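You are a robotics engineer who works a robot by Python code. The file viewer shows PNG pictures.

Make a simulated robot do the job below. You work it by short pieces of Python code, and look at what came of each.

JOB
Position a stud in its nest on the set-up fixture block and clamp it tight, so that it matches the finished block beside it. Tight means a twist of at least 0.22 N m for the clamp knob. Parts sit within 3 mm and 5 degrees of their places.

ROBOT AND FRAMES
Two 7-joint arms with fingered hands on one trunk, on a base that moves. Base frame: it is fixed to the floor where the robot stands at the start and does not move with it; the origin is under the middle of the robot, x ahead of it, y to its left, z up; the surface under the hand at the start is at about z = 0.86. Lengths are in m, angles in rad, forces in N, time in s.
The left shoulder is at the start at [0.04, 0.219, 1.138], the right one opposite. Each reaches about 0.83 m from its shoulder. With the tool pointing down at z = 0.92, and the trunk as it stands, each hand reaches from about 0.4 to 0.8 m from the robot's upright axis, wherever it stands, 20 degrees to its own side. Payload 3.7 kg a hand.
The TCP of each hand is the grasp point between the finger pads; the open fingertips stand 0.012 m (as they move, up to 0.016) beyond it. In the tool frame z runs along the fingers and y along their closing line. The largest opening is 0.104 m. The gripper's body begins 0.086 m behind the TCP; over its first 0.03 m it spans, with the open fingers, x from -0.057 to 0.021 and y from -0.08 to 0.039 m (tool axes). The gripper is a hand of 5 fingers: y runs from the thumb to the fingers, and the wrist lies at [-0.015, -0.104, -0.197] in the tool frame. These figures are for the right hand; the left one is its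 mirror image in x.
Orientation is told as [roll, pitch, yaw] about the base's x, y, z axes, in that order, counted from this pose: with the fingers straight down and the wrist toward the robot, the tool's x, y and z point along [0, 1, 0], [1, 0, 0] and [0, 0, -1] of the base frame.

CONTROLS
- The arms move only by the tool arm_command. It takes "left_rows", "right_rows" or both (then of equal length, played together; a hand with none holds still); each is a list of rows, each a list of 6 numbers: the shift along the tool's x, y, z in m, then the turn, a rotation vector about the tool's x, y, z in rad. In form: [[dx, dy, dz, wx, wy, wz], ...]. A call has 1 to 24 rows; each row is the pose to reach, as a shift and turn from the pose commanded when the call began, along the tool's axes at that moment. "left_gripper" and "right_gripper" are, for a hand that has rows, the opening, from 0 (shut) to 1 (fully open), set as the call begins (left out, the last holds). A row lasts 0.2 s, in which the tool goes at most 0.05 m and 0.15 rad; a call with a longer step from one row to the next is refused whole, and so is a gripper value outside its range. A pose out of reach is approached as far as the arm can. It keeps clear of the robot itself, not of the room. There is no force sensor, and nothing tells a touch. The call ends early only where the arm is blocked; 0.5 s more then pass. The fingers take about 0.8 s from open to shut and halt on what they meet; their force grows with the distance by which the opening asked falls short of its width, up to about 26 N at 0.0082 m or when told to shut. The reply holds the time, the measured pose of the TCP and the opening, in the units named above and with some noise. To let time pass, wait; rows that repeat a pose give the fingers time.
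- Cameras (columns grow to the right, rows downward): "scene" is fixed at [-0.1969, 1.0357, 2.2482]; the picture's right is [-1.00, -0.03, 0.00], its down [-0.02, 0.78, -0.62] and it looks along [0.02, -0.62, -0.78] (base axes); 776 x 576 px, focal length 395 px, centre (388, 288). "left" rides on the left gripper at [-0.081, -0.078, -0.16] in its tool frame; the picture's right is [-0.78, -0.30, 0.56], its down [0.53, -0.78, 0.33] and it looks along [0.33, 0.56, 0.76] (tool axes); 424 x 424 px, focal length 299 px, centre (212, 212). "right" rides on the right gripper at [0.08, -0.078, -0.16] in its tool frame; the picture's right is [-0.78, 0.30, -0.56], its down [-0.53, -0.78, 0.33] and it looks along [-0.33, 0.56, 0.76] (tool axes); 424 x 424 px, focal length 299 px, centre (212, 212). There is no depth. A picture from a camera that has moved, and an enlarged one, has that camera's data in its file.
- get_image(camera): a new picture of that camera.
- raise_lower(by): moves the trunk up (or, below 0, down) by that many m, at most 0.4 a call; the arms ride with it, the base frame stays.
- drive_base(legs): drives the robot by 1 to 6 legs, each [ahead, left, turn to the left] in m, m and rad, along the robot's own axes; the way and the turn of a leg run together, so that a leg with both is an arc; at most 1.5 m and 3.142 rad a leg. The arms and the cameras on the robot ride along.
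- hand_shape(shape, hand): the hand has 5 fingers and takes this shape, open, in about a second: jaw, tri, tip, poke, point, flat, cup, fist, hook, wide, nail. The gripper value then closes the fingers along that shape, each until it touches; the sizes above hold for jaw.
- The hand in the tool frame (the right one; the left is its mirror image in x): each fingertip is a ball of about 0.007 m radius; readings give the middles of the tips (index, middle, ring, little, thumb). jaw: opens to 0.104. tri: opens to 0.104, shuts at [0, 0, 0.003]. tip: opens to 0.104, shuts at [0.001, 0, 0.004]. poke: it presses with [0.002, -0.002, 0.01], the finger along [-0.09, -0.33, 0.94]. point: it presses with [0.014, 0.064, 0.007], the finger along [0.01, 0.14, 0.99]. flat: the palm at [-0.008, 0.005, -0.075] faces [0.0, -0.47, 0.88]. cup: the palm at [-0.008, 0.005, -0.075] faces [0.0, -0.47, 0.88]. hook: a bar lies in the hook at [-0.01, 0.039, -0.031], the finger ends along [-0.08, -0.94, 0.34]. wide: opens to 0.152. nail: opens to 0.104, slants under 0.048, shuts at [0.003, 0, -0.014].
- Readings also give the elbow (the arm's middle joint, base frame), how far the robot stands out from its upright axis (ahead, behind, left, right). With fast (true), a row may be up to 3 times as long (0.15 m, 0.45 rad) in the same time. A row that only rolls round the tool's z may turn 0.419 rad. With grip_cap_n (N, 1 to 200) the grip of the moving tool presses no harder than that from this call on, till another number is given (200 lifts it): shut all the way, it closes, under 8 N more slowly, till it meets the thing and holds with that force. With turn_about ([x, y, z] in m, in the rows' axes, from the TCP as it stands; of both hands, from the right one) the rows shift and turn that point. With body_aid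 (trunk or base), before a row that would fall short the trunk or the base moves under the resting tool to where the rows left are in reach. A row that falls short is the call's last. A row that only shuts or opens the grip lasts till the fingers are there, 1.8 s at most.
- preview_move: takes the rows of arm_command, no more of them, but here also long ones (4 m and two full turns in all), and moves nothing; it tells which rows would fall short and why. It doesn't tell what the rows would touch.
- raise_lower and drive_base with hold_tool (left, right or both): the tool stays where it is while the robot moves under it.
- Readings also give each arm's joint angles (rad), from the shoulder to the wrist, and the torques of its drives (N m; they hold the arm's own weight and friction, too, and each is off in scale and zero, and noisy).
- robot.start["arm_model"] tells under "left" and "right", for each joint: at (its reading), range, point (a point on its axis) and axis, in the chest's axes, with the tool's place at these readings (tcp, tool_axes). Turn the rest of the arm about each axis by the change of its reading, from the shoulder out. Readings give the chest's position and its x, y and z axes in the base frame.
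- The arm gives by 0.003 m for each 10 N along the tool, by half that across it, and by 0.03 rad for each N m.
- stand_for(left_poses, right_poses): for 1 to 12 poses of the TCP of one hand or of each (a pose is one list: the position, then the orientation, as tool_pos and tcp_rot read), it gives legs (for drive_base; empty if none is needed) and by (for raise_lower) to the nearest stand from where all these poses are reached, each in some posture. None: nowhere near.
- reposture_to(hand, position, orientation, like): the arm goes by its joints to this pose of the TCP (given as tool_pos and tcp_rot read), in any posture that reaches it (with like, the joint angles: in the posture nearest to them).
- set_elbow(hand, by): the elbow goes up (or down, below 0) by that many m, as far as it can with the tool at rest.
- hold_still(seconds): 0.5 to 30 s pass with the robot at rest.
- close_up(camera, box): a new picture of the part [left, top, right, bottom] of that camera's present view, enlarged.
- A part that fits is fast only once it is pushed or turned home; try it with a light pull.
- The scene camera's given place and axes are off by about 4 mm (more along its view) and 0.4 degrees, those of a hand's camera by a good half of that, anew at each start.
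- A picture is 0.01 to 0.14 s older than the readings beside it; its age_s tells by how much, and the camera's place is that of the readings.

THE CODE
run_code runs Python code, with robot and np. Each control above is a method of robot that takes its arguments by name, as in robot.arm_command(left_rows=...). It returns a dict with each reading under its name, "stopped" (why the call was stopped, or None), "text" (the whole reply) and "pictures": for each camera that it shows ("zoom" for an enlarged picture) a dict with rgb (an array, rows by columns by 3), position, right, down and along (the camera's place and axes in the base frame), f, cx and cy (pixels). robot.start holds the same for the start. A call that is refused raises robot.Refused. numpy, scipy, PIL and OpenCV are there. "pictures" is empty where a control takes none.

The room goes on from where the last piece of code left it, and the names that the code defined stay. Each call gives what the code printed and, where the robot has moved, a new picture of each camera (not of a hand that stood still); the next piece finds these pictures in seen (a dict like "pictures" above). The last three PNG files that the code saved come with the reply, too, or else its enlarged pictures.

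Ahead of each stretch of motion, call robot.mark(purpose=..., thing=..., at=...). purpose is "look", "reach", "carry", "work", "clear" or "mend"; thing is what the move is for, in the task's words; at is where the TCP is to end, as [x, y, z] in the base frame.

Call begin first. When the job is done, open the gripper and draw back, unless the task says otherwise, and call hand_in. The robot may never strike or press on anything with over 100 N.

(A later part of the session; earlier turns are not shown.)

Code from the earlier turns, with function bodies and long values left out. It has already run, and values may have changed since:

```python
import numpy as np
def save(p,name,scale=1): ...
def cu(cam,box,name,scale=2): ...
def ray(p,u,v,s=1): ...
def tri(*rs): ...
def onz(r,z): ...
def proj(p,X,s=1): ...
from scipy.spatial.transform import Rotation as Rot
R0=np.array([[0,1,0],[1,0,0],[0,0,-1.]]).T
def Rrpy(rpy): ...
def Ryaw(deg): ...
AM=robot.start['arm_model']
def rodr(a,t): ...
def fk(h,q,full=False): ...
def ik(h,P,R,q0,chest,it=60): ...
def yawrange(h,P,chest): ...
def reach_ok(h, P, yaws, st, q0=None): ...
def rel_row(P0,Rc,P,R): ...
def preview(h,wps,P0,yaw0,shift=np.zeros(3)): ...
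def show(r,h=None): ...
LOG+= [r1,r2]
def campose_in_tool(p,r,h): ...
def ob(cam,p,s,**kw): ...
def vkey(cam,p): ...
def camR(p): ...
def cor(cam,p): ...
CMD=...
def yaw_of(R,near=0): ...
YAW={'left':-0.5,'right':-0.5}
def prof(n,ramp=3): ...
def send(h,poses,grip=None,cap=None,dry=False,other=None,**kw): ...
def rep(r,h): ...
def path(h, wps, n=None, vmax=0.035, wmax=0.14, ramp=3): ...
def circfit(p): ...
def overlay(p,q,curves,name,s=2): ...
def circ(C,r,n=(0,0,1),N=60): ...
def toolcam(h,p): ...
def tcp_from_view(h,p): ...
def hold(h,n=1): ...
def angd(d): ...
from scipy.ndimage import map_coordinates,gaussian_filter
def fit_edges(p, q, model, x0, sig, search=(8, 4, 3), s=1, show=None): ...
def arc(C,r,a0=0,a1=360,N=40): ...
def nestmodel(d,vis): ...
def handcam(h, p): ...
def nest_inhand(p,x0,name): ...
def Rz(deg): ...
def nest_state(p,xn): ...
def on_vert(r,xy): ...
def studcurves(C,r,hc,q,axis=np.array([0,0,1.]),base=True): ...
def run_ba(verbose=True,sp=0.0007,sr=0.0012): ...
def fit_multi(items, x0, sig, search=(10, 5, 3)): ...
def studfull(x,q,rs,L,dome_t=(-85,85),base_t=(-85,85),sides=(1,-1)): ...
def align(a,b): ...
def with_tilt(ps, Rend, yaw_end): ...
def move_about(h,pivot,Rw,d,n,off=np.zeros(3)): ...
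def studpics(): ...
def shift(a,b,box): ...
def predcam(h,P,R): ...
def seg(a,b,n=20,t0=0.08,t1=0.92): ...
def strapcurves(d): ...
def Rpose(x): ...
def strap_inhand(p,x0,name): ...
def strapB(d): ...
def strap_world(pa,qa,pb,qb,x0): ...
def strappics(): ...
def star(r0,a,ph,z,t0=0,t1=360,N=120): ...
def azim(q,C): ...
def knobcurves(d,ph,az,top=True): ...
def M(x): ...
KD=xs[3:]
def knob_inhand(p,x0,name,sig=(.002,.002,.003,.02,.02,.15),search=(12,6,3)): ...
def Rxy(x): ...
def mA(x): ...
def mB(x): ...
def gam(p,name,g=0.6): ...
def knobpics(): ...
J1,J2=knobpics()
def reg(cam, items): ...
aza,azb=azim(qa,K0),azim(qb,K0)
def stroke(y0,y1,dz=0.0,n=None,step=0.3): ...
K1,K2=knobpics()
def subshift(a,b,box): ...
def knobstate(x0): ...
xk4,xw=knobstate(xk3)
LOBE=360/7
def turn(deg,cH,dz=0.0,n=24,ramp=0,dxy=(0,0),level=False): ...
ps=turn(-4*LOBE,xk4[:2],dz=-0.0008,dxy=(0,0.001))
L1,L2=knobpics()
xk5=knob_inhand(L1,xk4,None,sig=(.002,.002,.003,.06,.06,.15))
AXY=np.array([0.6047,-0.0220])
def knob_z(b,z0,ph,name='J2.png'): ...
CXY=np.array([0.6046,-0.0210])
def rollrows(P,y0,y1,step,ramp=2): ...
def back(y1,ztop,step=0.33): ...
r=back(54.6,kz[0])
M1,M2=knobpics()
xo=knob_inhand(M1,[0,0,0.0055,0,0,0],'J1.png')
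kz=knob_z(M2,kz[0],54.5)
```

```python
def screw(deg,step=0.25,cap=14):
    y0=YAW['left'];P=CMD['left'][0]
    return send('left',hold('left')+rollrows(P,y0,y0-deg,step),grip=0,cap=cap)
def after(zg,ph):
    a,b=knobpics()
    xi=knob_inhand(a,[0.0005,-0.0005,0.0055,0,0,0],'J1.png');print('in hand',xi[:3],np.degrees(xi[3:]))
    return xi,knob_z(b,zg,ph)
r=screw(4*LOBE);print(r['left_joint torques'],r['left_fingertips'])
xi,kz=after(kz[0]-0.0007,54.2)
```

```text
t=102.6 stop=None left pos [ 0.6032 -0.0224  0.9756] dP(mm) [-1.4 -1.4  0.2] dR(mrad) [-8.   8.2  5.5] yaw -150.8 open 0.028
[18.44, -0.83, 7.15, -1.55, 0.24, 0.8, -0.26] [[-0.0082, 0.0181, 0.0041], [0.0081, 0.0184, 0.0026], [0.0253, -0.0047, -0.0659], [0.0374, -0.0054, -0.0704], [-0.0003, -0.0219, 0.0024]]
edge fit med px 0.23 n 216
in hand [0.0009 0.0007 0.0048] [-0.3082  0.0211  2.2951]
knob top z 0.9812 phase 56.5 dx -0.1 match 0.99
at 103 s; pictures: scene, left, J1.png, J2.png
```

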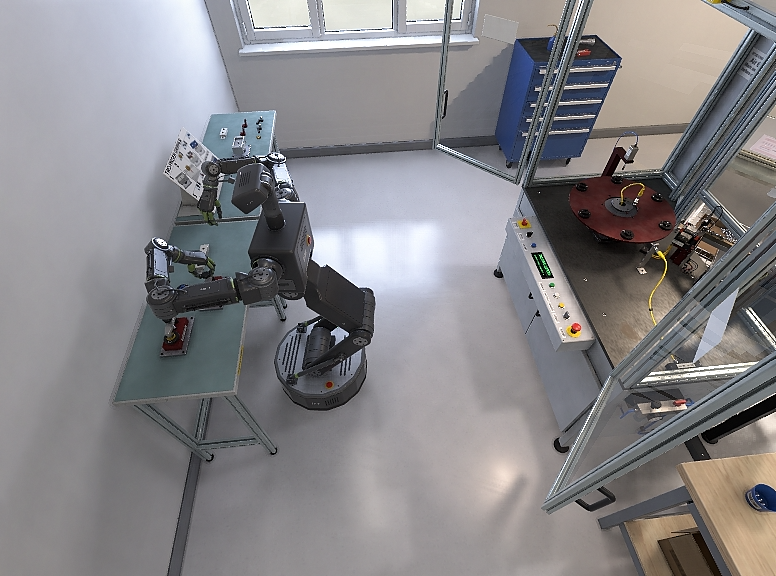

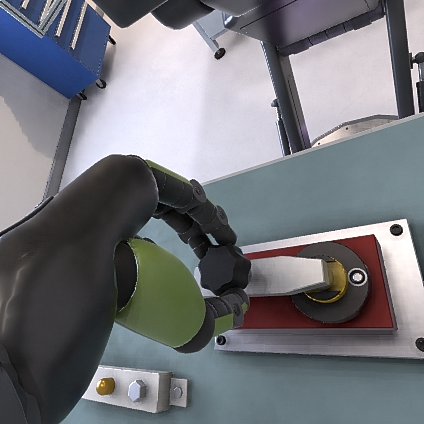

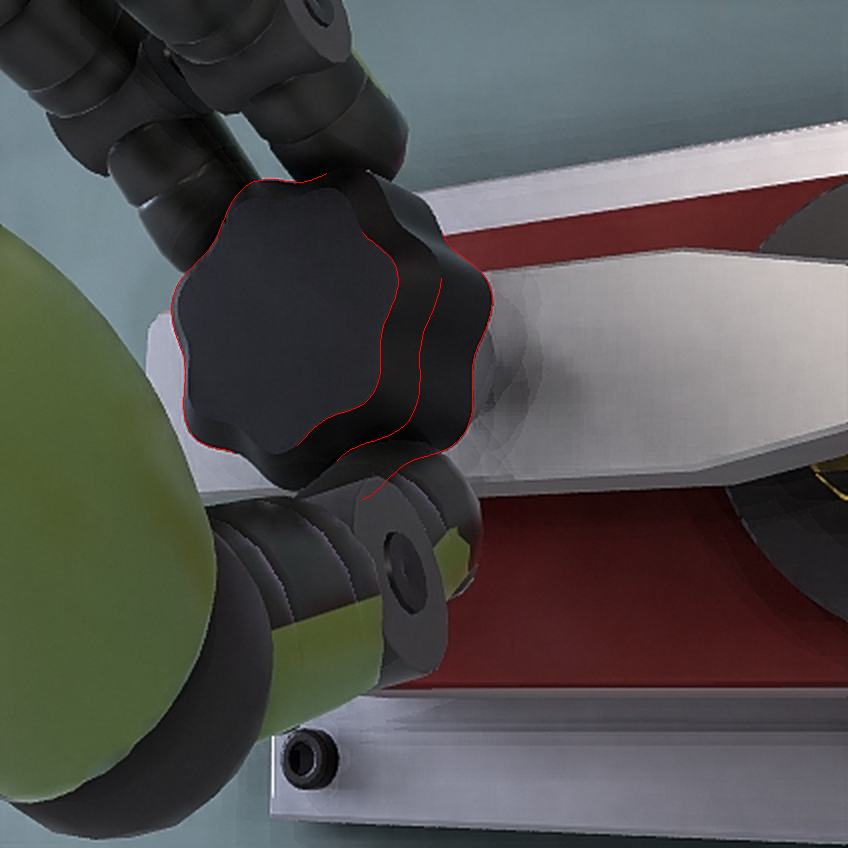

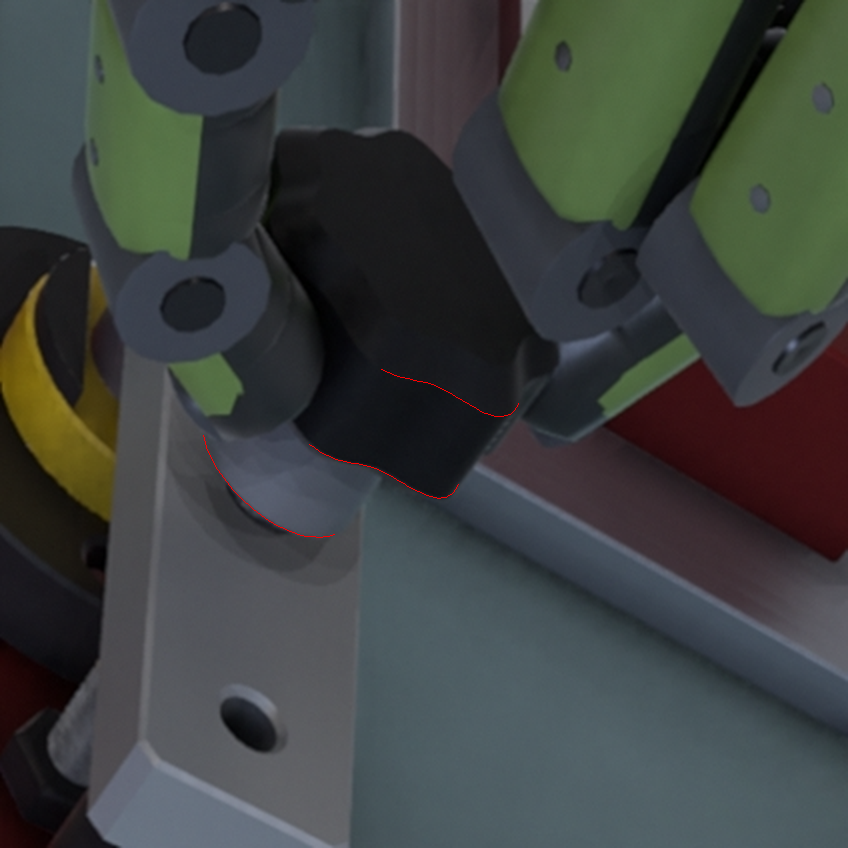

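```python
CXY=np.array([0.6051,-0.0208])
for k in range(3):
    ph=np.degrees(kz[1]);z=kz[0]
    r=back(min(ph,57),z-0.0004)
    if r['stopped']: break
    a=cu('left',[170,215,310,355],'J1.png');xo=knob_inhand(a,[0,0,0.0055,0,0,0],None);print('open: in hand',xo[:3],np.degrees(xo[5]).round(1))
    if np.abs(xo[:2]).max()>0.004 or abs(np.degrees(xo[5]))>8: print('off');break
    r=screw(4*LOBE+max(0,ph-53));print(r['left_joint torques'])
    xi,kz=after(z-0.0007,54.5)
    if r['stopped'] or abs(np.degrees(xi[5]))>7 or not (0.0003<z-kz[0]<0.0011): print('check');break
```

```text
t=107.1 stop=None left pos [ 0.6038 -0.0228  0.9763] dP(mm) [-1.3 -2.   2. ] dR(mrad) [-3.6  3.6  1.5] yaw 56.6 open 0.0495
edge fit med px 0.25 n 220
open: in hand [0.     0.0016 0.0043] 0.6
t=112.2 stop=None left pos [ 0.6036 -0.0231  0.976 ] dP(mm) [-1.5 -2.3  1.7] dR(mrad) [-9.5  7.5  2.4] yaw -152.6 open 0.0246
[16.8, -1.46, 6.41, -0.83, 0.59, 0.63, -0.19]
edge fit med px 0.21 n 213
in hand [ 0.0017 -0.      0.0048] [-0.424   0.0723  3.2024]
knob top z 0.9805 phase 55.5 dx -0.0 match 0.99
t=116.7 stop=None left pos [ 0.6041 -0.0226  0.9759] dP(mm) [-1.  -1.8  2.3] dR(mrad) [-1.1  2.   3.7] yaw 55.7 open 0.0503
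edge fit med px 0.26 n 220
open: in hand [0.0002 0.0015 0.0037] 0.9
t=121.7 stop=None left pos [ 0.6034 -0.0216  0.975 ] dP(mm) [-1.7 -0.8  1.4] dR(mrad) [-3.1 -2.7  0.4] yaw -152.7 open 0.0239
[16.85, -0.23, 6.06, -1.25, -0.28, 0.66, -0.22]
edge fit med px 0.2 n 212
in hand [0.0012 0.0007 0.0048] [-0.4247 -0.523   0.7255]
knob top z 0.9798 phase 53.5 dx -0.1 match 0.99
t=126.2 stop=None left pos [ 0.6047 -0.0233  0.9761] dP(mm) [-0.4 -2.5  3.2] dR(mrad) [4. 2. 6.] yaw 53.8 open 0.0507
edge fit med px 0.26 n 220
open: in hand [0.0009 0.0017 0.003 ] -1.5
t=131.2 stop=None left pos [ 0.6029 -0.0221  0.9733] dP(mm) [-2.2 -1.3  0.4] dR(mrad) [-5.4  3.9  4.4] yaw -152.5 open 0.0242
[16.57, 0.13, 5.31, -1.52, -0.55, 0.48, -0.23]
edge fit med px 0.23 n 213
in hand [0.0011 0.0004 0.0042] [-0.2909 -0.117   1.8828]
knob top z 0.9791 phase 54.1 dx -0.1 match 0.99
at 131 s; pictures: scene, left, J1.png, J2.png
```

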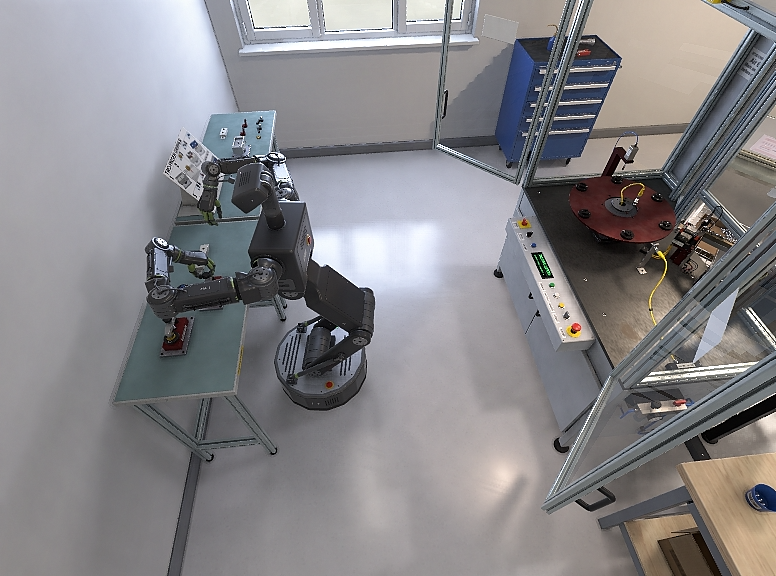

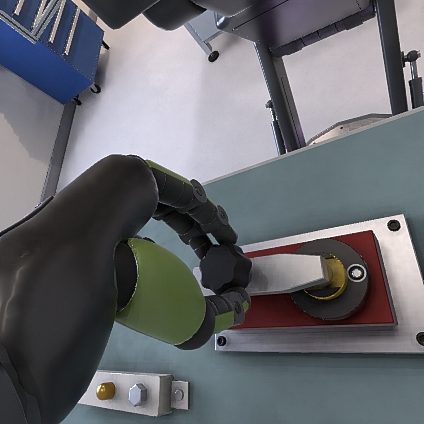

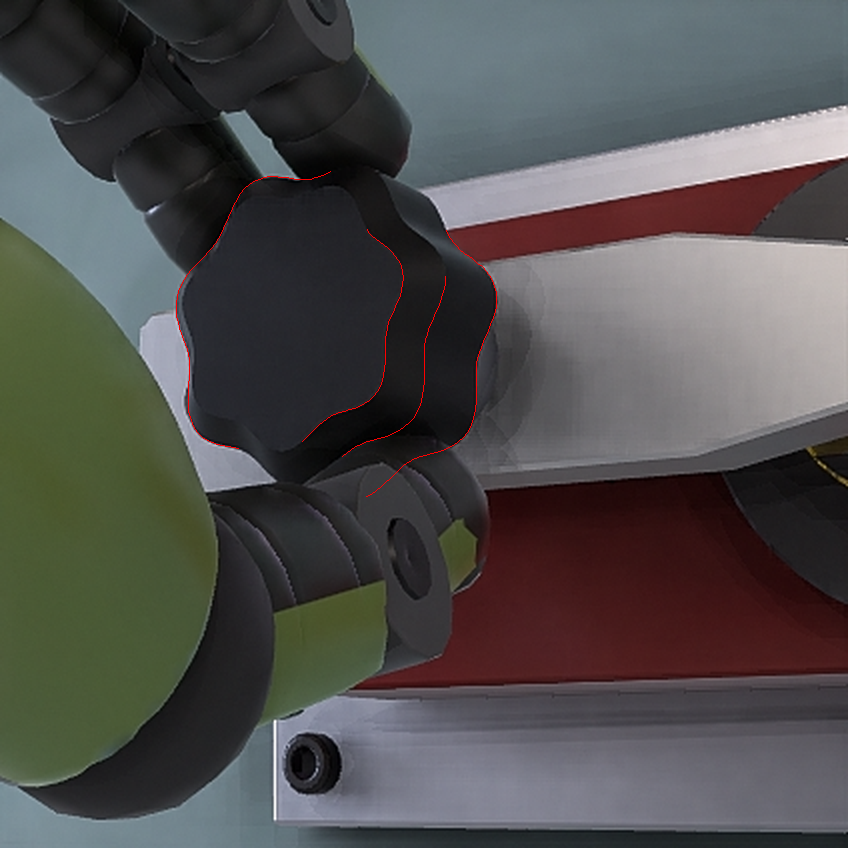

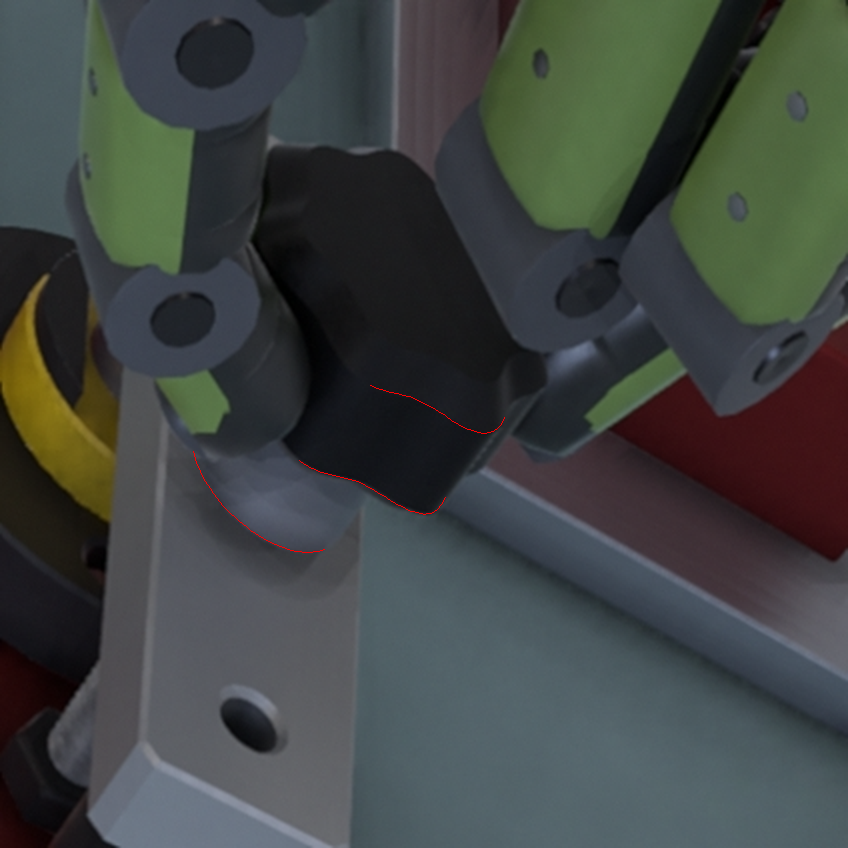

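```python
ph=np.degrees(kz[1]);z=kz[0]
r=back(ph,z-0.0018)
a=cu('left',[170,215,310,355],'J1.png');xo=knob_inhand(a,[0,0,0.0055,0,0,0],None);print('open: in hand',xo[:3],np.degrees(xo[5]).round(1))
if np.abs(xo[:2]).max()<0.004 and abs(np.degrees(xo[5]))<8 and not r['stopped']:
    r=screw(4*LOBE+max(0,ph-53));print(r['left_joint torques'])
    xi,kz=after(z-0.0007,54.5)
```

```text
t=135.6 stop=None left pos [ 0.6032 -0.0241  0.9712] dP(mm) [-1.9 -3.3  0.4] dR(mrad) [-2.4  1.8  2. ] yaw 54.3 open 0.0505
edge fit med px 0.26 n 220
open: in hand [0.0016 0.0015 0.0063] 0.9
t=140.7 stop=None left pos [ 0.6041 -0.0228  0.9716] dP(mm) [-1.  -2.   0.8] dR(mrad) [-1.8  1.3  4.4] yaw -152.5 open 0.0262
[18.67, -0.78, 6.49, -1.22, 0.39, 0.61, -0.13]
edge fit med px 0.2 n 215
in hand [0.0011 0.0005 0.0069] [-0.2039 -0.3011  2.848 ]
knob top z 0.9783 phase 55.9 dx -0.4 match 0.98
at 141 s; pictures: scene, left, J1.png, J2.png
```

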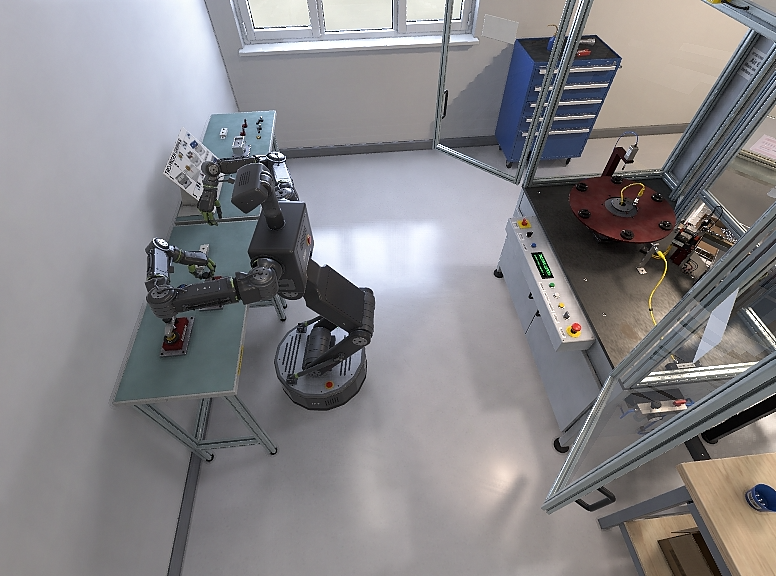

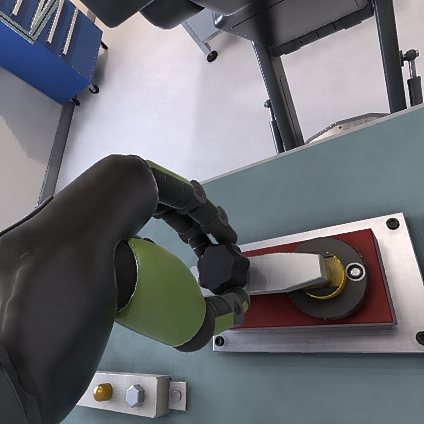

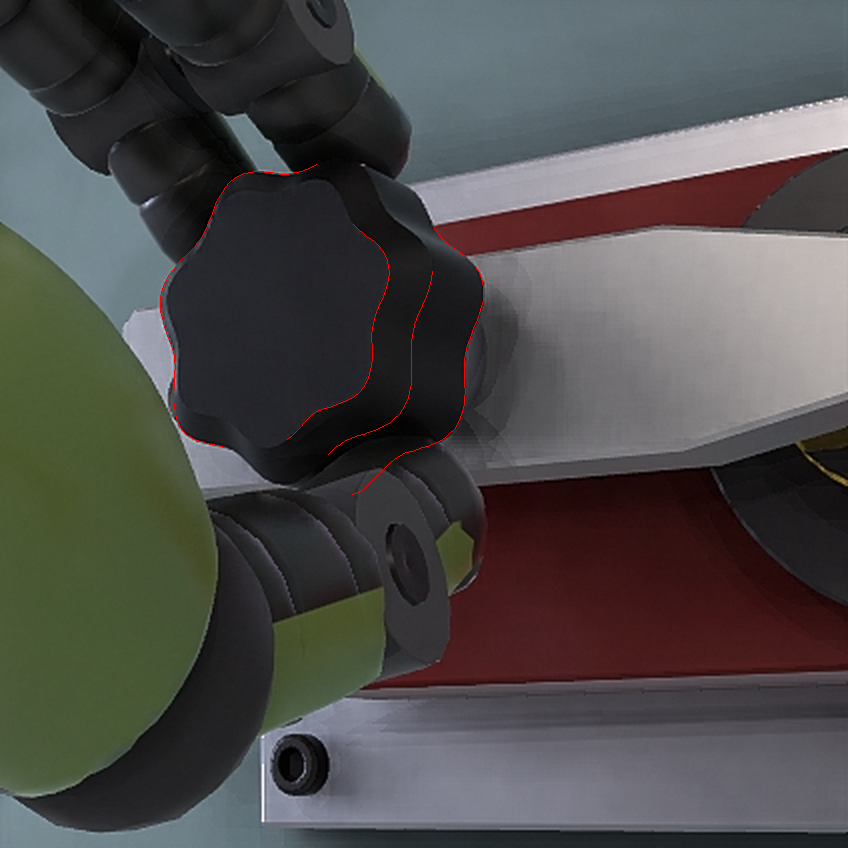

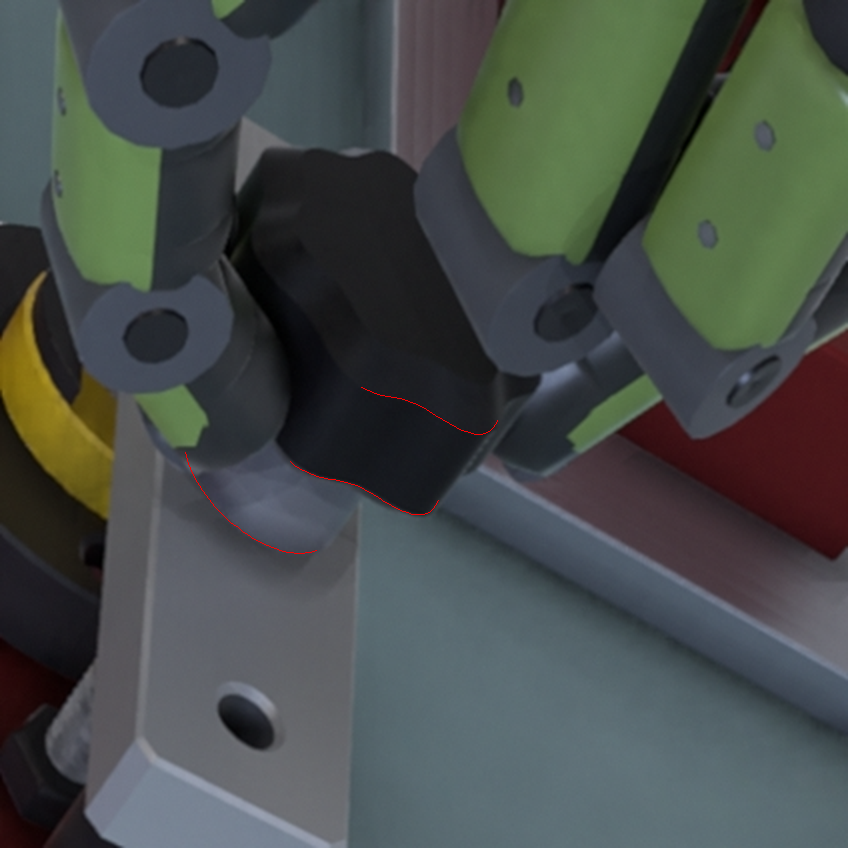

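```python
ph=np.degrees(kz[1]);z=kz[0]
r=back(ph,z-0.0011)
a=cu('left',[170,215,310,355],'J1.png');xo=knob_inhand(a,[0,0,0.0055,0,0,0],None);print('open: in hand',xo[:3],np.degrees(xo[5]).round(1),r['left_joint torques'])
def phase_inhand(a,xy=(0.001,0.0005,0.0055)):
    best=None
    q=handcam('left',a);img=np.log(gaussian_filter(a['rgb'].astype(float),(0.8,0.8,0))+12)
    gx=np.linalg.norm(np.gradient(img,axis=1),axis=2);gy=np.linalg.norm(np.gradient(img,axis=0),axis=2);Gm=np.minimum(np.hypot(gx,gy),0.08)
    import io,contextlib
    for p0 in (-20,-7,7,20):
        with contextlib.redirect_stdout(io.StringIO()):
            x=knob_inhand(a,[*xy,0,0,np.radians(p0)],None,sig=(.002,.002,.002,.015,.015,.3))
        R=Rxy(x);P=np.vstack([k@R.T+x[:3] for k in knobcurves(KD,x[5],azim(q,np.zeros(3)))]);U=np.array([proj(q,p) for p in P])
        s=map_coordinates(Gm,[U[:,1]-.5,U[:,0]-.5],order=1).mean()
        if best is None or s>best[0]: best=(s,x)
    x=best[1];overlay(a,q,[(k@Rxy(x).T+x[:3],'red') for k in knobcurves(KD,x[5],azim(q,np.zeros(3)))],'J1.png')
    return x
prev=np.degrees(xo[5]);HIST=[]
if np.abs(xo[:2]).max()<0.004 and abs(prev)<8 and not r['stopped']:
    for k in range(5):
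        y0=YAW['left'];P=CMD['left'][0]
        if k==0: r=send('left',hold('left')+rollrows(P,y0,y0-41,0.22,1),grip=0,cap=200)
        else: r=send('left',rollrows(P,y0,y0-41,0.22,1))
        a=cu('left',[170,215,310,355],'J1.png');x=phase_inhand(a);lag=(np.degrees(x[5])+15)%LOBE-15
        print('   lag',lag.round(1),x[:3],r['left_joint torques'],r['left_fingertips'][:2],r['left_fingertips'][4]);HIST.append((YAW['left'],lag,r))
        if r['stopped'] or abs(lag-prev)>4: break
    b=cu('right',[165,20,235,90],'J2.png');gam(b,'J2.png')
```

```text
t=145.4 stop=None left pos [ 0.6052 -0.0229  0.973 ] dP(mm) [ 0.1 -2.1  2.3] dR(mrad) [ 0.6  0.8 -0.8] yaw 55.9 open 0.0499
edge fit med px 0.28 n 219
open: in hand [0.0011 0.002  0.0042] -0.3 [14.05, 2.69, 3.76, -0.79, -0.42, -0.53, -0.04]
t=148.1 stop=None left pos [ 0.6047 -0.0226  0.9726] dP(mm) [-0.4 -1.8  1.9] dR(mrad) [-3.7  2.1 -3.2] yaw 14.7 open 0.0218
   lag 1.0 [0.0005 0.0011 0.005 ] [12.36, 1.38, 3.22, -0.91, -0.56, -0.55, -0.11] [[-0.009, 0.0179, 0.004], [0.0087, 0.0179, 0.0042]] [-0.0012, -0.0213, 0.0026]
t=149.4 stop=None left pos [ 0.6037 -0.0229  0.9723] dP(mm) [-1.4 -2.1  1.6] dR(mrad) [-0.9  0.4 -1.6] yaw -26.2 open 0.0214
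   lag 1.5 [0.0011 0.0012 0.0038] [13.05, 0.29, 3.77, -1.35, -0.93, -0.46, -0.15] [[-0.0095, 0.0176, 0.0045], [0.0089, 0.0188, 0.0042]] [-0.0006, -0.0209, 0.0033]
t=150.7 stop=None left pos [ 0.6032 -0.0229  0.9722] dP(mm) [-1.9 -2.1  1.5] dR(mrad) [2.1 5.2 3. ] yaw -66.9 open 0.0214
   lag 0.7 [0.0012 0.0015 0.0036] [13.34, -0.66, 4.67, -2.14, -0.51, 0.39, -0.13] [[-0.0095, 0.0176, 0.0045], [0.0089, 0.0188, 0.0042]] [-0.0006, -0.0209, 0.0033]
t=152.0 stop=None left pos [ 0.6015 -0.0218  0.9726] dP(mm) [-3.6 -1.   1.9] dR(mrad) [-0.3  2.2 -2.5] yaw -108.2 open 0.0213
   lag 0.8 [0.0008 0.0013 0.0047] [15.48, -0.69, 6.83, -1.75, 0.01, 0.99, -0.18] [[-0.0087, 0.0182, 0.0033], [0.0089, 0.0188, 0.0042]] [0.0008, -0.0217, 0.0029]
t=153.5 stop=None left pos [ 0.6027 -0.0213  0.9733] dP(mm) [-2.4 -0.5  2.6] dR(mrad) [-5.6  9.4 -3.9] yaw -149.3 open 0.0214
   lag 1.4 [0.001  0.0011 0.0054] [17.17, -0.42, 6.31, -1.76, -0.18, 0.8, -0.35] [[-0.0087, 0.0182, 0.0033], [0.0089, 0.0188, 0.0042]] [0.0008, -0.0217, 0.0029]
at 153 s; pictures: scene, left, J1.png, J2.png
```

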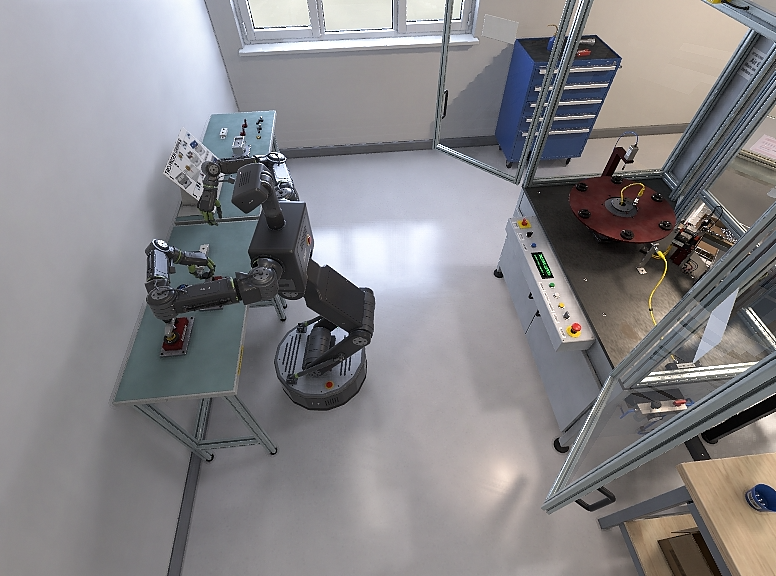

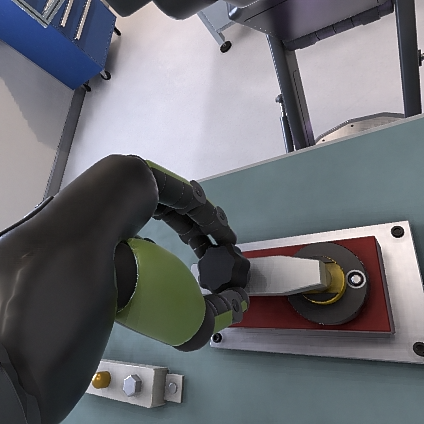

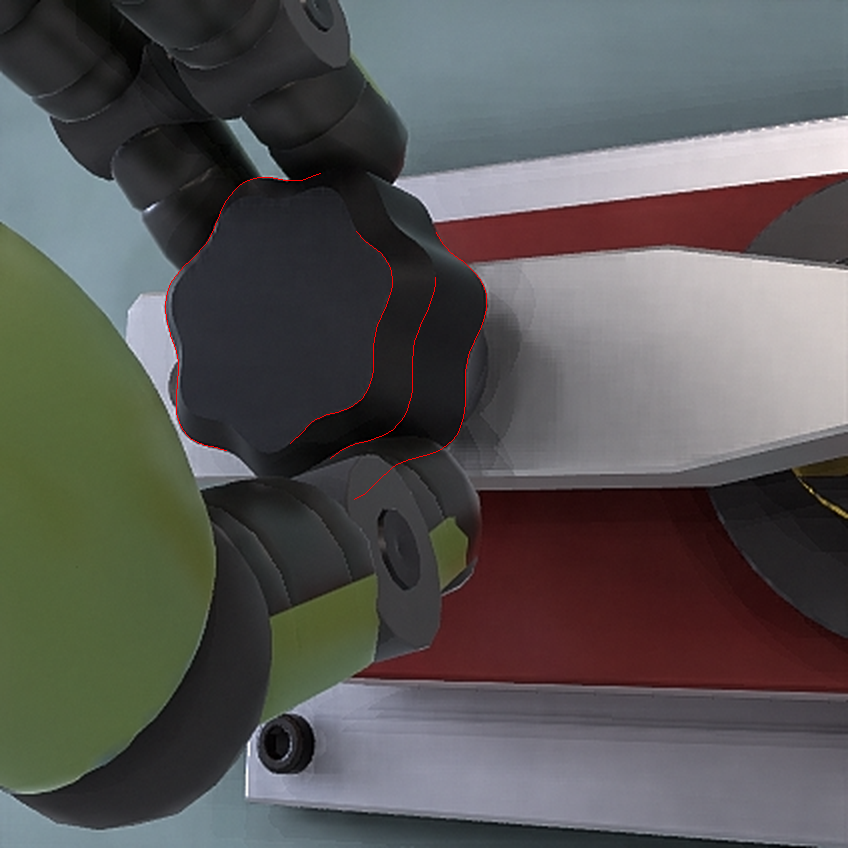

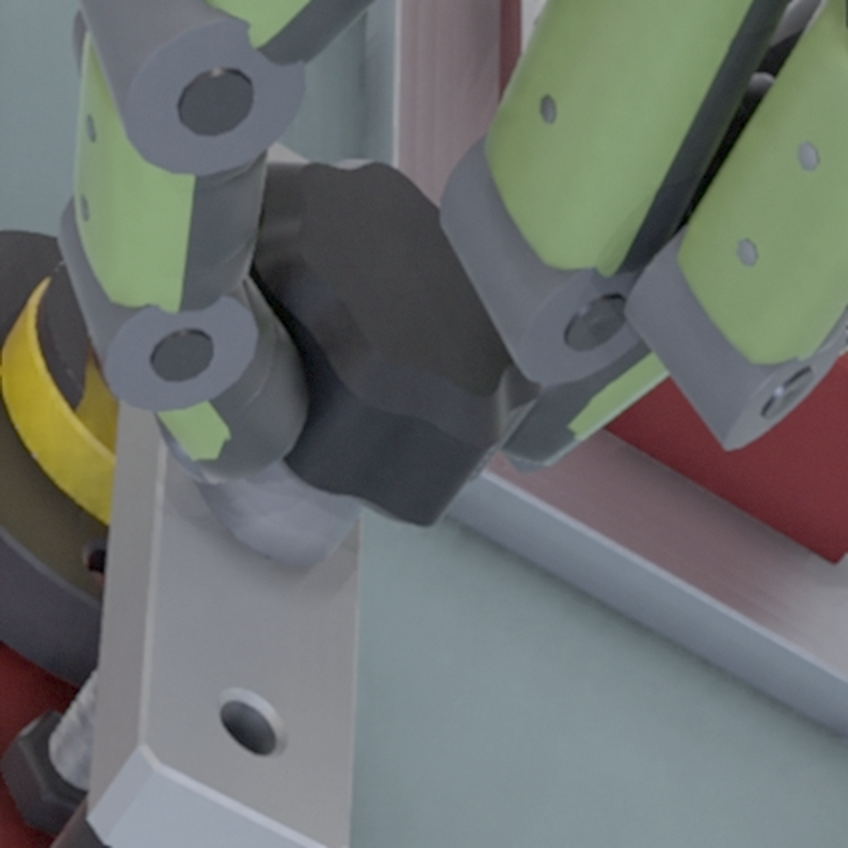

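```python
kz=knob_z(b,0.9776,57.5,None)
ph=np.degrees(kz[1])-LOBE;z=kz[0]
CXY=np.array([0.6052,-0.0200])
r=back(ph,z-0.0011)
a=cu('left',[170,215,310,355],'J1.png');xo=phase_inhand(a);print('open: in hand',xo[:3],np.degrees(xo[5]).round(1),r['left_joint torques'])
prev=np.degrees(xo[5]);HIST=[]
if np.abs(xo[:2]).max()<0.004 and abs(prev)<8 and not r['stopped']:
    for k in range(4):
        y0=YAW['left'];P=CMD['left'][0]
        if k==0: r=send('left',hold('left')+rollrows(P,y0,y0-32,0.2,1),grip=0,cap=200)
        else: r=send('left',rollrows(P,y0,y0-32,0.2,1))
        a=cu('left',[170,215,310,355],'J1.png');x=phase_inhand(a);lag=(np.degrees(x[5])+15)%LOBE-15
        print('   lag',lag.round(1),x[:3],r['left_joint torques'],r['left_fingertips'][:2],r['left_fingertips'][4]);HIST.append((YAW['left'],lag,r))
        if r['stopped'] or abs(lag-prev)>4: break
    b=cu('right',[165,20,235,90],'J2.png');gam(b,'J2.png')
```

```text
knob top z 0.9779 phase 57.5 dx -0.1 match 0.99
t=157.4 stop=None left pos [ 0.605  -0.0229  0.971 ] dP(mm) [-0.2 -2.9  0.7] dR(mrad) [1.  0.1 3.4] yaw 6.3 open 0.0509
open: in hand [-0.0007  0.001   0.0052] 0.6 [12.78, 0.19, 4.04, -1.24, -0.61, -0.37, 0.02]
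t=159.8 stop=None left pos [ 0.6047 -0.0214  0.97  ] dP(mm) [-0.5 -1.4 -0.3] dR(mrad) [-2.3  2.2  4.9] yaw -25.6 open 0.0238
   lag 25.2 [-0.     -0.0011  0.0065] [12.91, -1.2, 4.67, -0.74, -0.76, 0.26, 0.02] [[-0.01, 0.0182, 0.0045], [0.0089, 0.0168, 0.003]] [-0.0018, -0.0225, 0.0029]
at 160 s; pictures: scene, left, J1.png, J2.png
```

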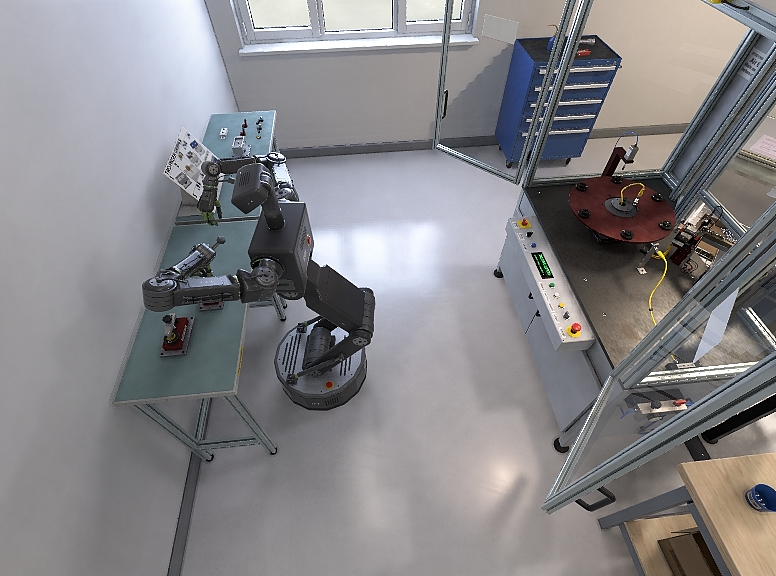

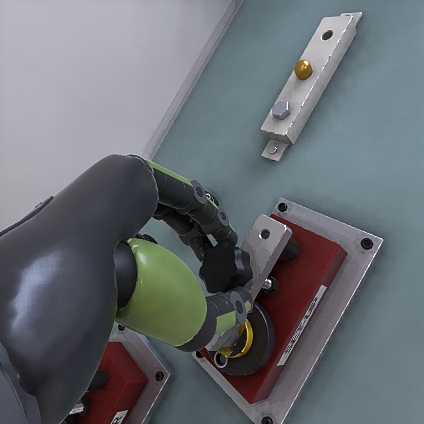

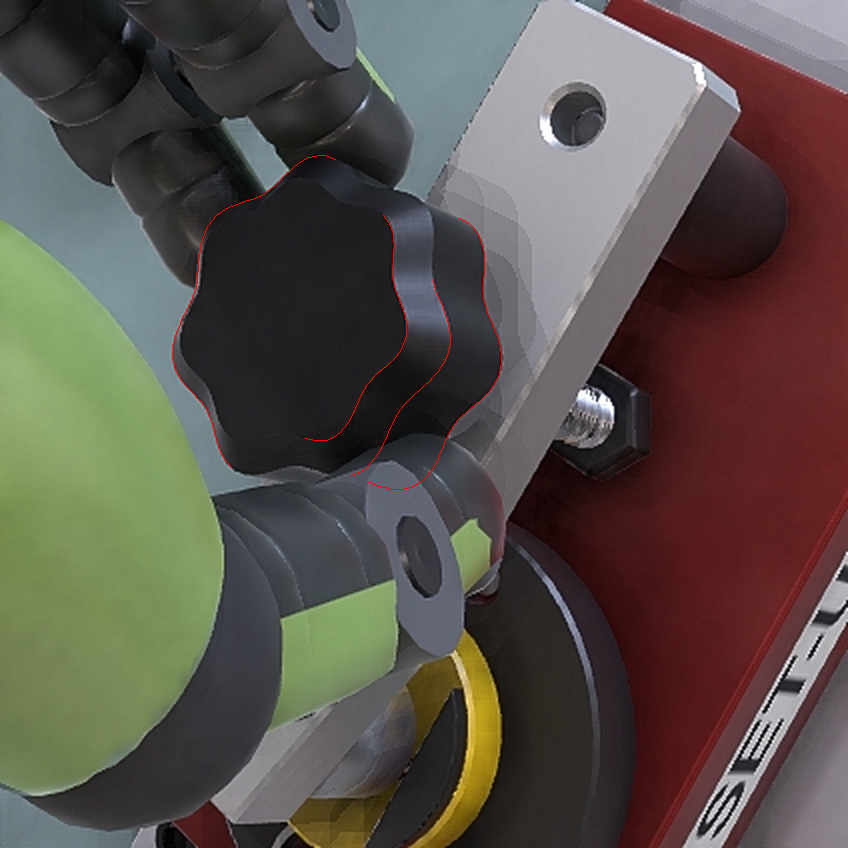

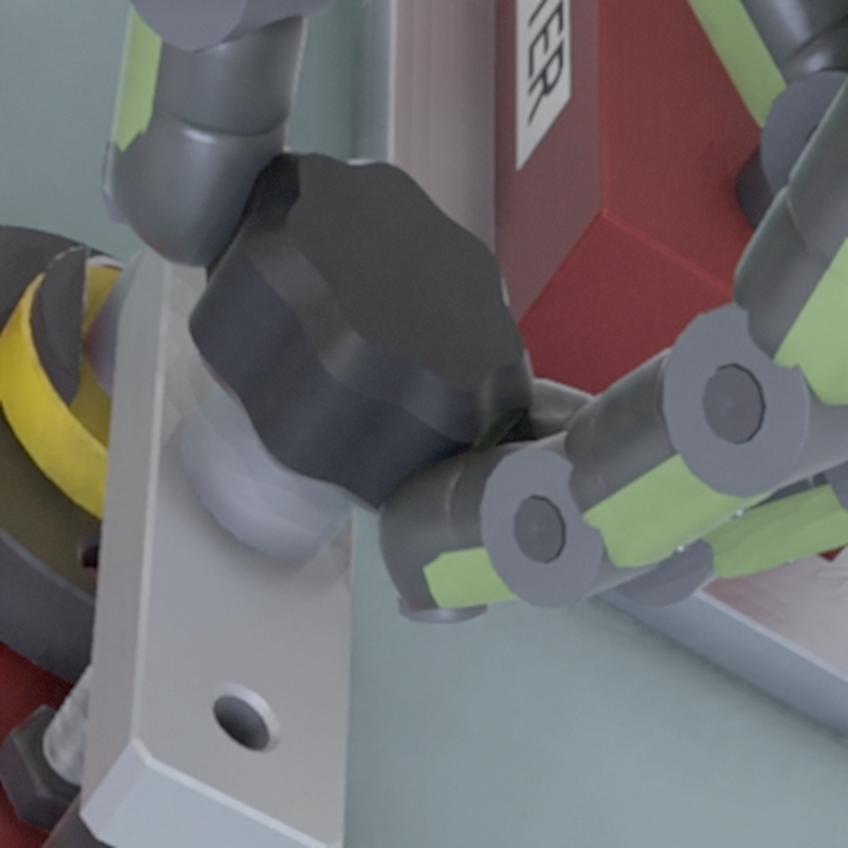

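```python
print(r['text'])
# gravity model of the left arm from readings in which the hand was free
free=[]
seenq=set()
for rr in [robot.start]+LOG:
    if rr['left_opening']>0.04 and not (10<rr['time']<11 or 15<rr['time']<28):
        free.append(rr)
print(len(free))
def grav_reg(q):
    m=AM['left'];R=np.eye(3);t=np.zeros(3);pts=[];axs=[];fr=[]
    for i in range(7):
        a=np.array(m['axis'][i]);a/=np.linalg.norm(a);p=np.array(m['point'][i]);pts.append(R@p+t);axs.append(R@a)
        Ri=rodr(a,q[i]-m['at'][i]);t=R@(p-Ri@p)+t;R=R@Ri;fr.append((R.copy(),t.copy()))
    Y=np.zeros((7,28));g=np.array([0,0,9.81])
    for j in range(7):
        for l in range(j,7):
            Rl,tl=fr[l];o=Rl@np.array(m['point'][l])+tl
            Y[j,4*l]=axs[j]@np.cross(o-pts[j],g)
            for k in range(3): Y[j,4*l+1+k]=axs[j]@np.cross(Rl[:,k],g)
    return Y
sg=np.array([.45,.45,.3,.3,.1,.1,.04])
A=np.vstack([np.c_[grav_reg(f['left_joint angles']),np.eye(7)]/sg[:,None] for f in free]);bb=np.concatenate([np.array(f['left_joint torques'])/sg for f in free])
th=np.linalg.solve(A.T@A+np.diag([0.1,10,10,10]*7+[1]*7),A.T@bb)
resid=((bb-A@th).reshape(-1,7)*sg);print('residual sd',resid.std(0));sg2=resid.std(0)*1.15
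def wrench(rr):
    q=rr['left_joint angles'];d=np.array(rr['left_joint torques'])-np.c_[grav_reg(q),np.eye(7)]@th
    p,R,pts,axs=fk('left',q,True);J=np.c_[np.cross(axs,p-pts),axs]/sg2[:,None]
    C=np.linalg.inv(J.T@J+np.diag([1/15**2]*3+[1/0.15**2]*2+[1/1.0]));return C@J.T@(d/sg2),np.sqrt(np.diag(C))
for rr in LOG:
    if rr['time']>88: w,s=wrench(rr);print(rr['time'],round(np.degrees(rr['left_tcp_rot'][2])),rr['left_opening'],w.round(2),s[5].round(2))
```

```text
time: 159.8
left_tool_pos: [0.6047, -0.0214, 0.97]
left_tcp_rot: [-0.003, 0.001, -0.447]
left_opening: 0.0238
left_shape: tri
left_fingertips: [[-0.01, 0.0182, 0.0045], [0.0089, 0.0168, 0.003], [0.0249, -0.0069, -0.061], [0.0358, -0.0084, -0.0678], [-0.0018, -0.0225, 0.0029]]
left_joint angles: [2.035, 0.531, -1.998, 2.328, 1.044, -1.056, 1.56]
left_joint torques: [12.91, -1.2, 4.67, -0.74, -0.76, 0.26, 0.02]
left_elbow: [0.5274, 0.3128, 1.2795]
right_tool_pos: [0.6169, -0.303, 1.0311]
right_tcp_rot: [-0.002, -0.003, 1.326]
right_opening: 0.0316
right_shape: tri
right_fingertips: [[0.0084, 0.0228, 0.0035], [-0.0076, 0.022, 0.004], [-0.0248, -0.0062, -0.0556], [-0.0365, -0.0086, -0.0618], [0.0, -0.0239, 0.003]]
right_joint angles: [1.346, 1.265, -1.066, 1.969, 2.0, -1.335, -0.63]
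right_joint torques: [9.44, 1.79, 5.85, -1.28, 0.43, 0.57, -0.03]
right_elbow: [0.3758, -0.5665, 1.143]
left joints allow a turn about the tool's z of: [0.698, -2.443]
trunk travel left (down, up): [-0.397, 0.074]
robot x, y, heading: [0.2283, -0.0506, -0.008]
stands out: [0.458, 0.346, 0.434, 0.589]
chest position: [0.2297, -0.0515, 1.1591]
chest axes: [[1.0, -0.007, -0.0016], [0.007, 1.0, 0.0009], [0.0016, -0.0009, 1.0]]
33
residual sd [0.3912 0.474  0.139  0.18   0.0423 0.0353 0.029 ]
88.2 55 0.0265 [ 0.34 -0.58 -3.53 -0.01 -0.13 -0.07] 0.07
93.4 -151 0.0266 [ 3.47  2.65 -2.39 -0.02  0.03 -0.08] 0.08
97.8 55 0.05 [ 0.56 -0.14 -1.23  0.06 -0.04 -0.05] 0.07
102.6 -151 0.028 [ 5.13 -2.35  3.03  0.06  0.   -0.16] 0.08
107.1 57 0.0495 [-0.71 -0.08  0.51 -0.01 -0.08 -0.03] 0.07
112.2 -153 0.0246 [ 2.69 -2.65  0.89  0.02  0.11 -0.14] 0.08
116.7 56 0.0503 [-0.27  0.06 -0.09  0.06 -0.03  0.02] 0.07
121.7 -153 0.0239 [ 5.02 -1.39 -0.44  0.07 -0.08 -0.09] 0.08
126.2 54 0.0507 [ 0.14 -0.03 -0.04  0.05  0.08  0.  ] 0.07
131.2 -152 0.0242 [ 5.45 -0.26 -1.97  0.05 -0.03 -0.11] 0.08
135.6 54 0.0505 [ 0.5   0.01 -0.8   0.04  0.07  0.  ] 0.07
140.7 -152 0.0262 [ 3.73 -1.74  2.08  0.03  0.03 -0.05] 0.08
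145.4 56 0.0499 [-0.08  0.44 -0.56 -0.1  -0.09 -0.14] 0.07
148.1 15 0.0218 [ 0.69  1.07 -1.74 -0.01 -0.05 -0.1 ] 0.08
149.4 -26 0.0214 [ 1.73  1.74 -0.57 -0.06 -0.13 -0.1 ] 0.08
150.7 -67 0.0214 [ 2.22  1.4   0.62  0.    0.03 -0.06] 0.09
152.0 -108 0.0213 [ 3.67 -0.69  2.18  0.01  0.08 -0.14] 0.08
153.5 -149 0.0214 [ 5.88 -1.84  0.14  0.01  0.05 -0.21] 0.08
157.4 6 0.0509 [ 0.2  -0.45 -0.04  0.1   0.03  0.09] 0.08
159.8 -26 0.0238 [-0.08 -1.41 -0.26  0.   -0.09 -0.01] 0.08
at 160 s; pictures: none, as the robot has not moved
```

```python
def phase_track(p0):
    a=cu('left',[170,215,310,355],'J1.png');q=handcam('left',a)
    img=np.log(gaussian_filter(a['rgb'].astype(float),(0.8,0.8,0))+12)
    Gm=np.minimum(np.hypot(np.linalg.norm(np.gradient(img,axis=1),axis=2),np.linalg.norm(np.gradient(img,axis=0),axis=2)),0.08)
    import io,contextlib;best=None
    for d in (0,6,12):
        with contextlib.redirect_stdout(io.StringIO()):
            x=knob_inhand(a,[0.0003,-0.0003,0.006,0,0,np.radians(p0+d)],None,sig=(.002,.002,.002,.015,.015,.3))
        P=np.vstack([k@Rxy(x).T+x[:3] for k in knobcurves(KD,x[5],azim(q,np.zeros(3)))]);U=np.array([proj(q,p) for p in P])
        s=map_coordinates(Gm,[U[:,1]-.5,U[:,0]-.5],order=1).mean()
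        if best is None or s>best[0]: best=(s,x)
    x=best[1];overlay(a,q,[(k@Rxy(x).T+x[:3],'red') for k in knobcurves(KD,x[5],azim(q,np.zeros(3)))],'J1.png');return x
lag=25.2
for k in range(3):
    y0=YAW['left'];P=CMD['left'][0]
    ps=(hold('left',2) if k==0 else [])+[(P,Ryaw(y0-d)) for d in (4,8,12)]
    r=send('left',ps);x=phase_track(lag);nl=np.degrees(x[5]);w,s=wrench(r)
    print('   lag',nl.round(1),'knob turned',(12-(nl-lag)).round(1),x[:3],'wrench',w.round(2),r['left_joint torques'],r['left_fingertips'])
    slip=nl-lag;lag=nl
    if r['stopped'] or slip>7: break
b=cu('right',[165,20,235,90],'J2.png');gam(b,'J2.png')
```

```text
t=161.2 stop=None left pos [ 0.605  -0.0218  0.9701] dP(mm) [-0.2 -1.8 -0.2] dR(mrad) [-1.   2.   3.3] yaw -37.7 open 0.0223
   lag 24.3 knob turned 12.9 [-0.0001 -0.0011  0.0062] wrench [ 3.05 -0.88  0.21 -0.04  0.03 -0.22] [13.63, -0.47, 4.94, -1.99, -1.1, 0.24, -0.15] [[-0.0105, 0.0175, 0.0042], [0.0089, 0.0168, 0.003], [0.0243, -0.0044, -0.0647], [0.0369, -0.0055, -0.0701], [-0.0018, -0.0225, 0.0029]]
t=162.1 stop=None left pos [ 0.606  -0.0222  0.971 ] dP(mm) [ 0.8 -2.2  0.7] dR(mrad) [-0.7  8.6  3.8] yaw -49.7 open 0.0219
   lag 24.6 knob turned 11.6 [ 0.0001 -0.0011  0.0057] wrench [ 0.86  0.8   3.57 -0.09  0.07 -0.25] [14.97, -0.6, 5.58, -1.46, -0.7, 0.61, -0.15] [[-0.0105, 0.0175, 0.0042], [0.0089, 0.0168, 0.003], [0.0254, -0.0038, -0.0647], [0.0369, -0.0055, -0.0701], [-0.0018, -0.0225, 0.0029]]
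t=163.2 stop=None left pos [ 0.6061 -0.0224  0.9709] dP(mm) [ 0.9 -2.4  0.6] dR(mrad) [3.9 5.5 6.2] yaw -61.5 open 0.0219
   lag 25.3 knob turned 11.3 [ 0.     -0.0014  0.0062] wrench [ 1.27  0.63  2.53 -0.03  0.03 -0.27] [14.01, -0.87, 5.47, -1.67, -0.54, 0.74, -0.22] [[-0.0105, 0.0175, 0.0042], [0.0089, 0.0168, 0.003], [0.0254, -0.0038, -0.0647], [0.0369, -0.0055, -0.0701], [-0.0018, -0.0225, 0.0029]]
at 163 s; pictures: scene, left, J1.png, J2.png
```

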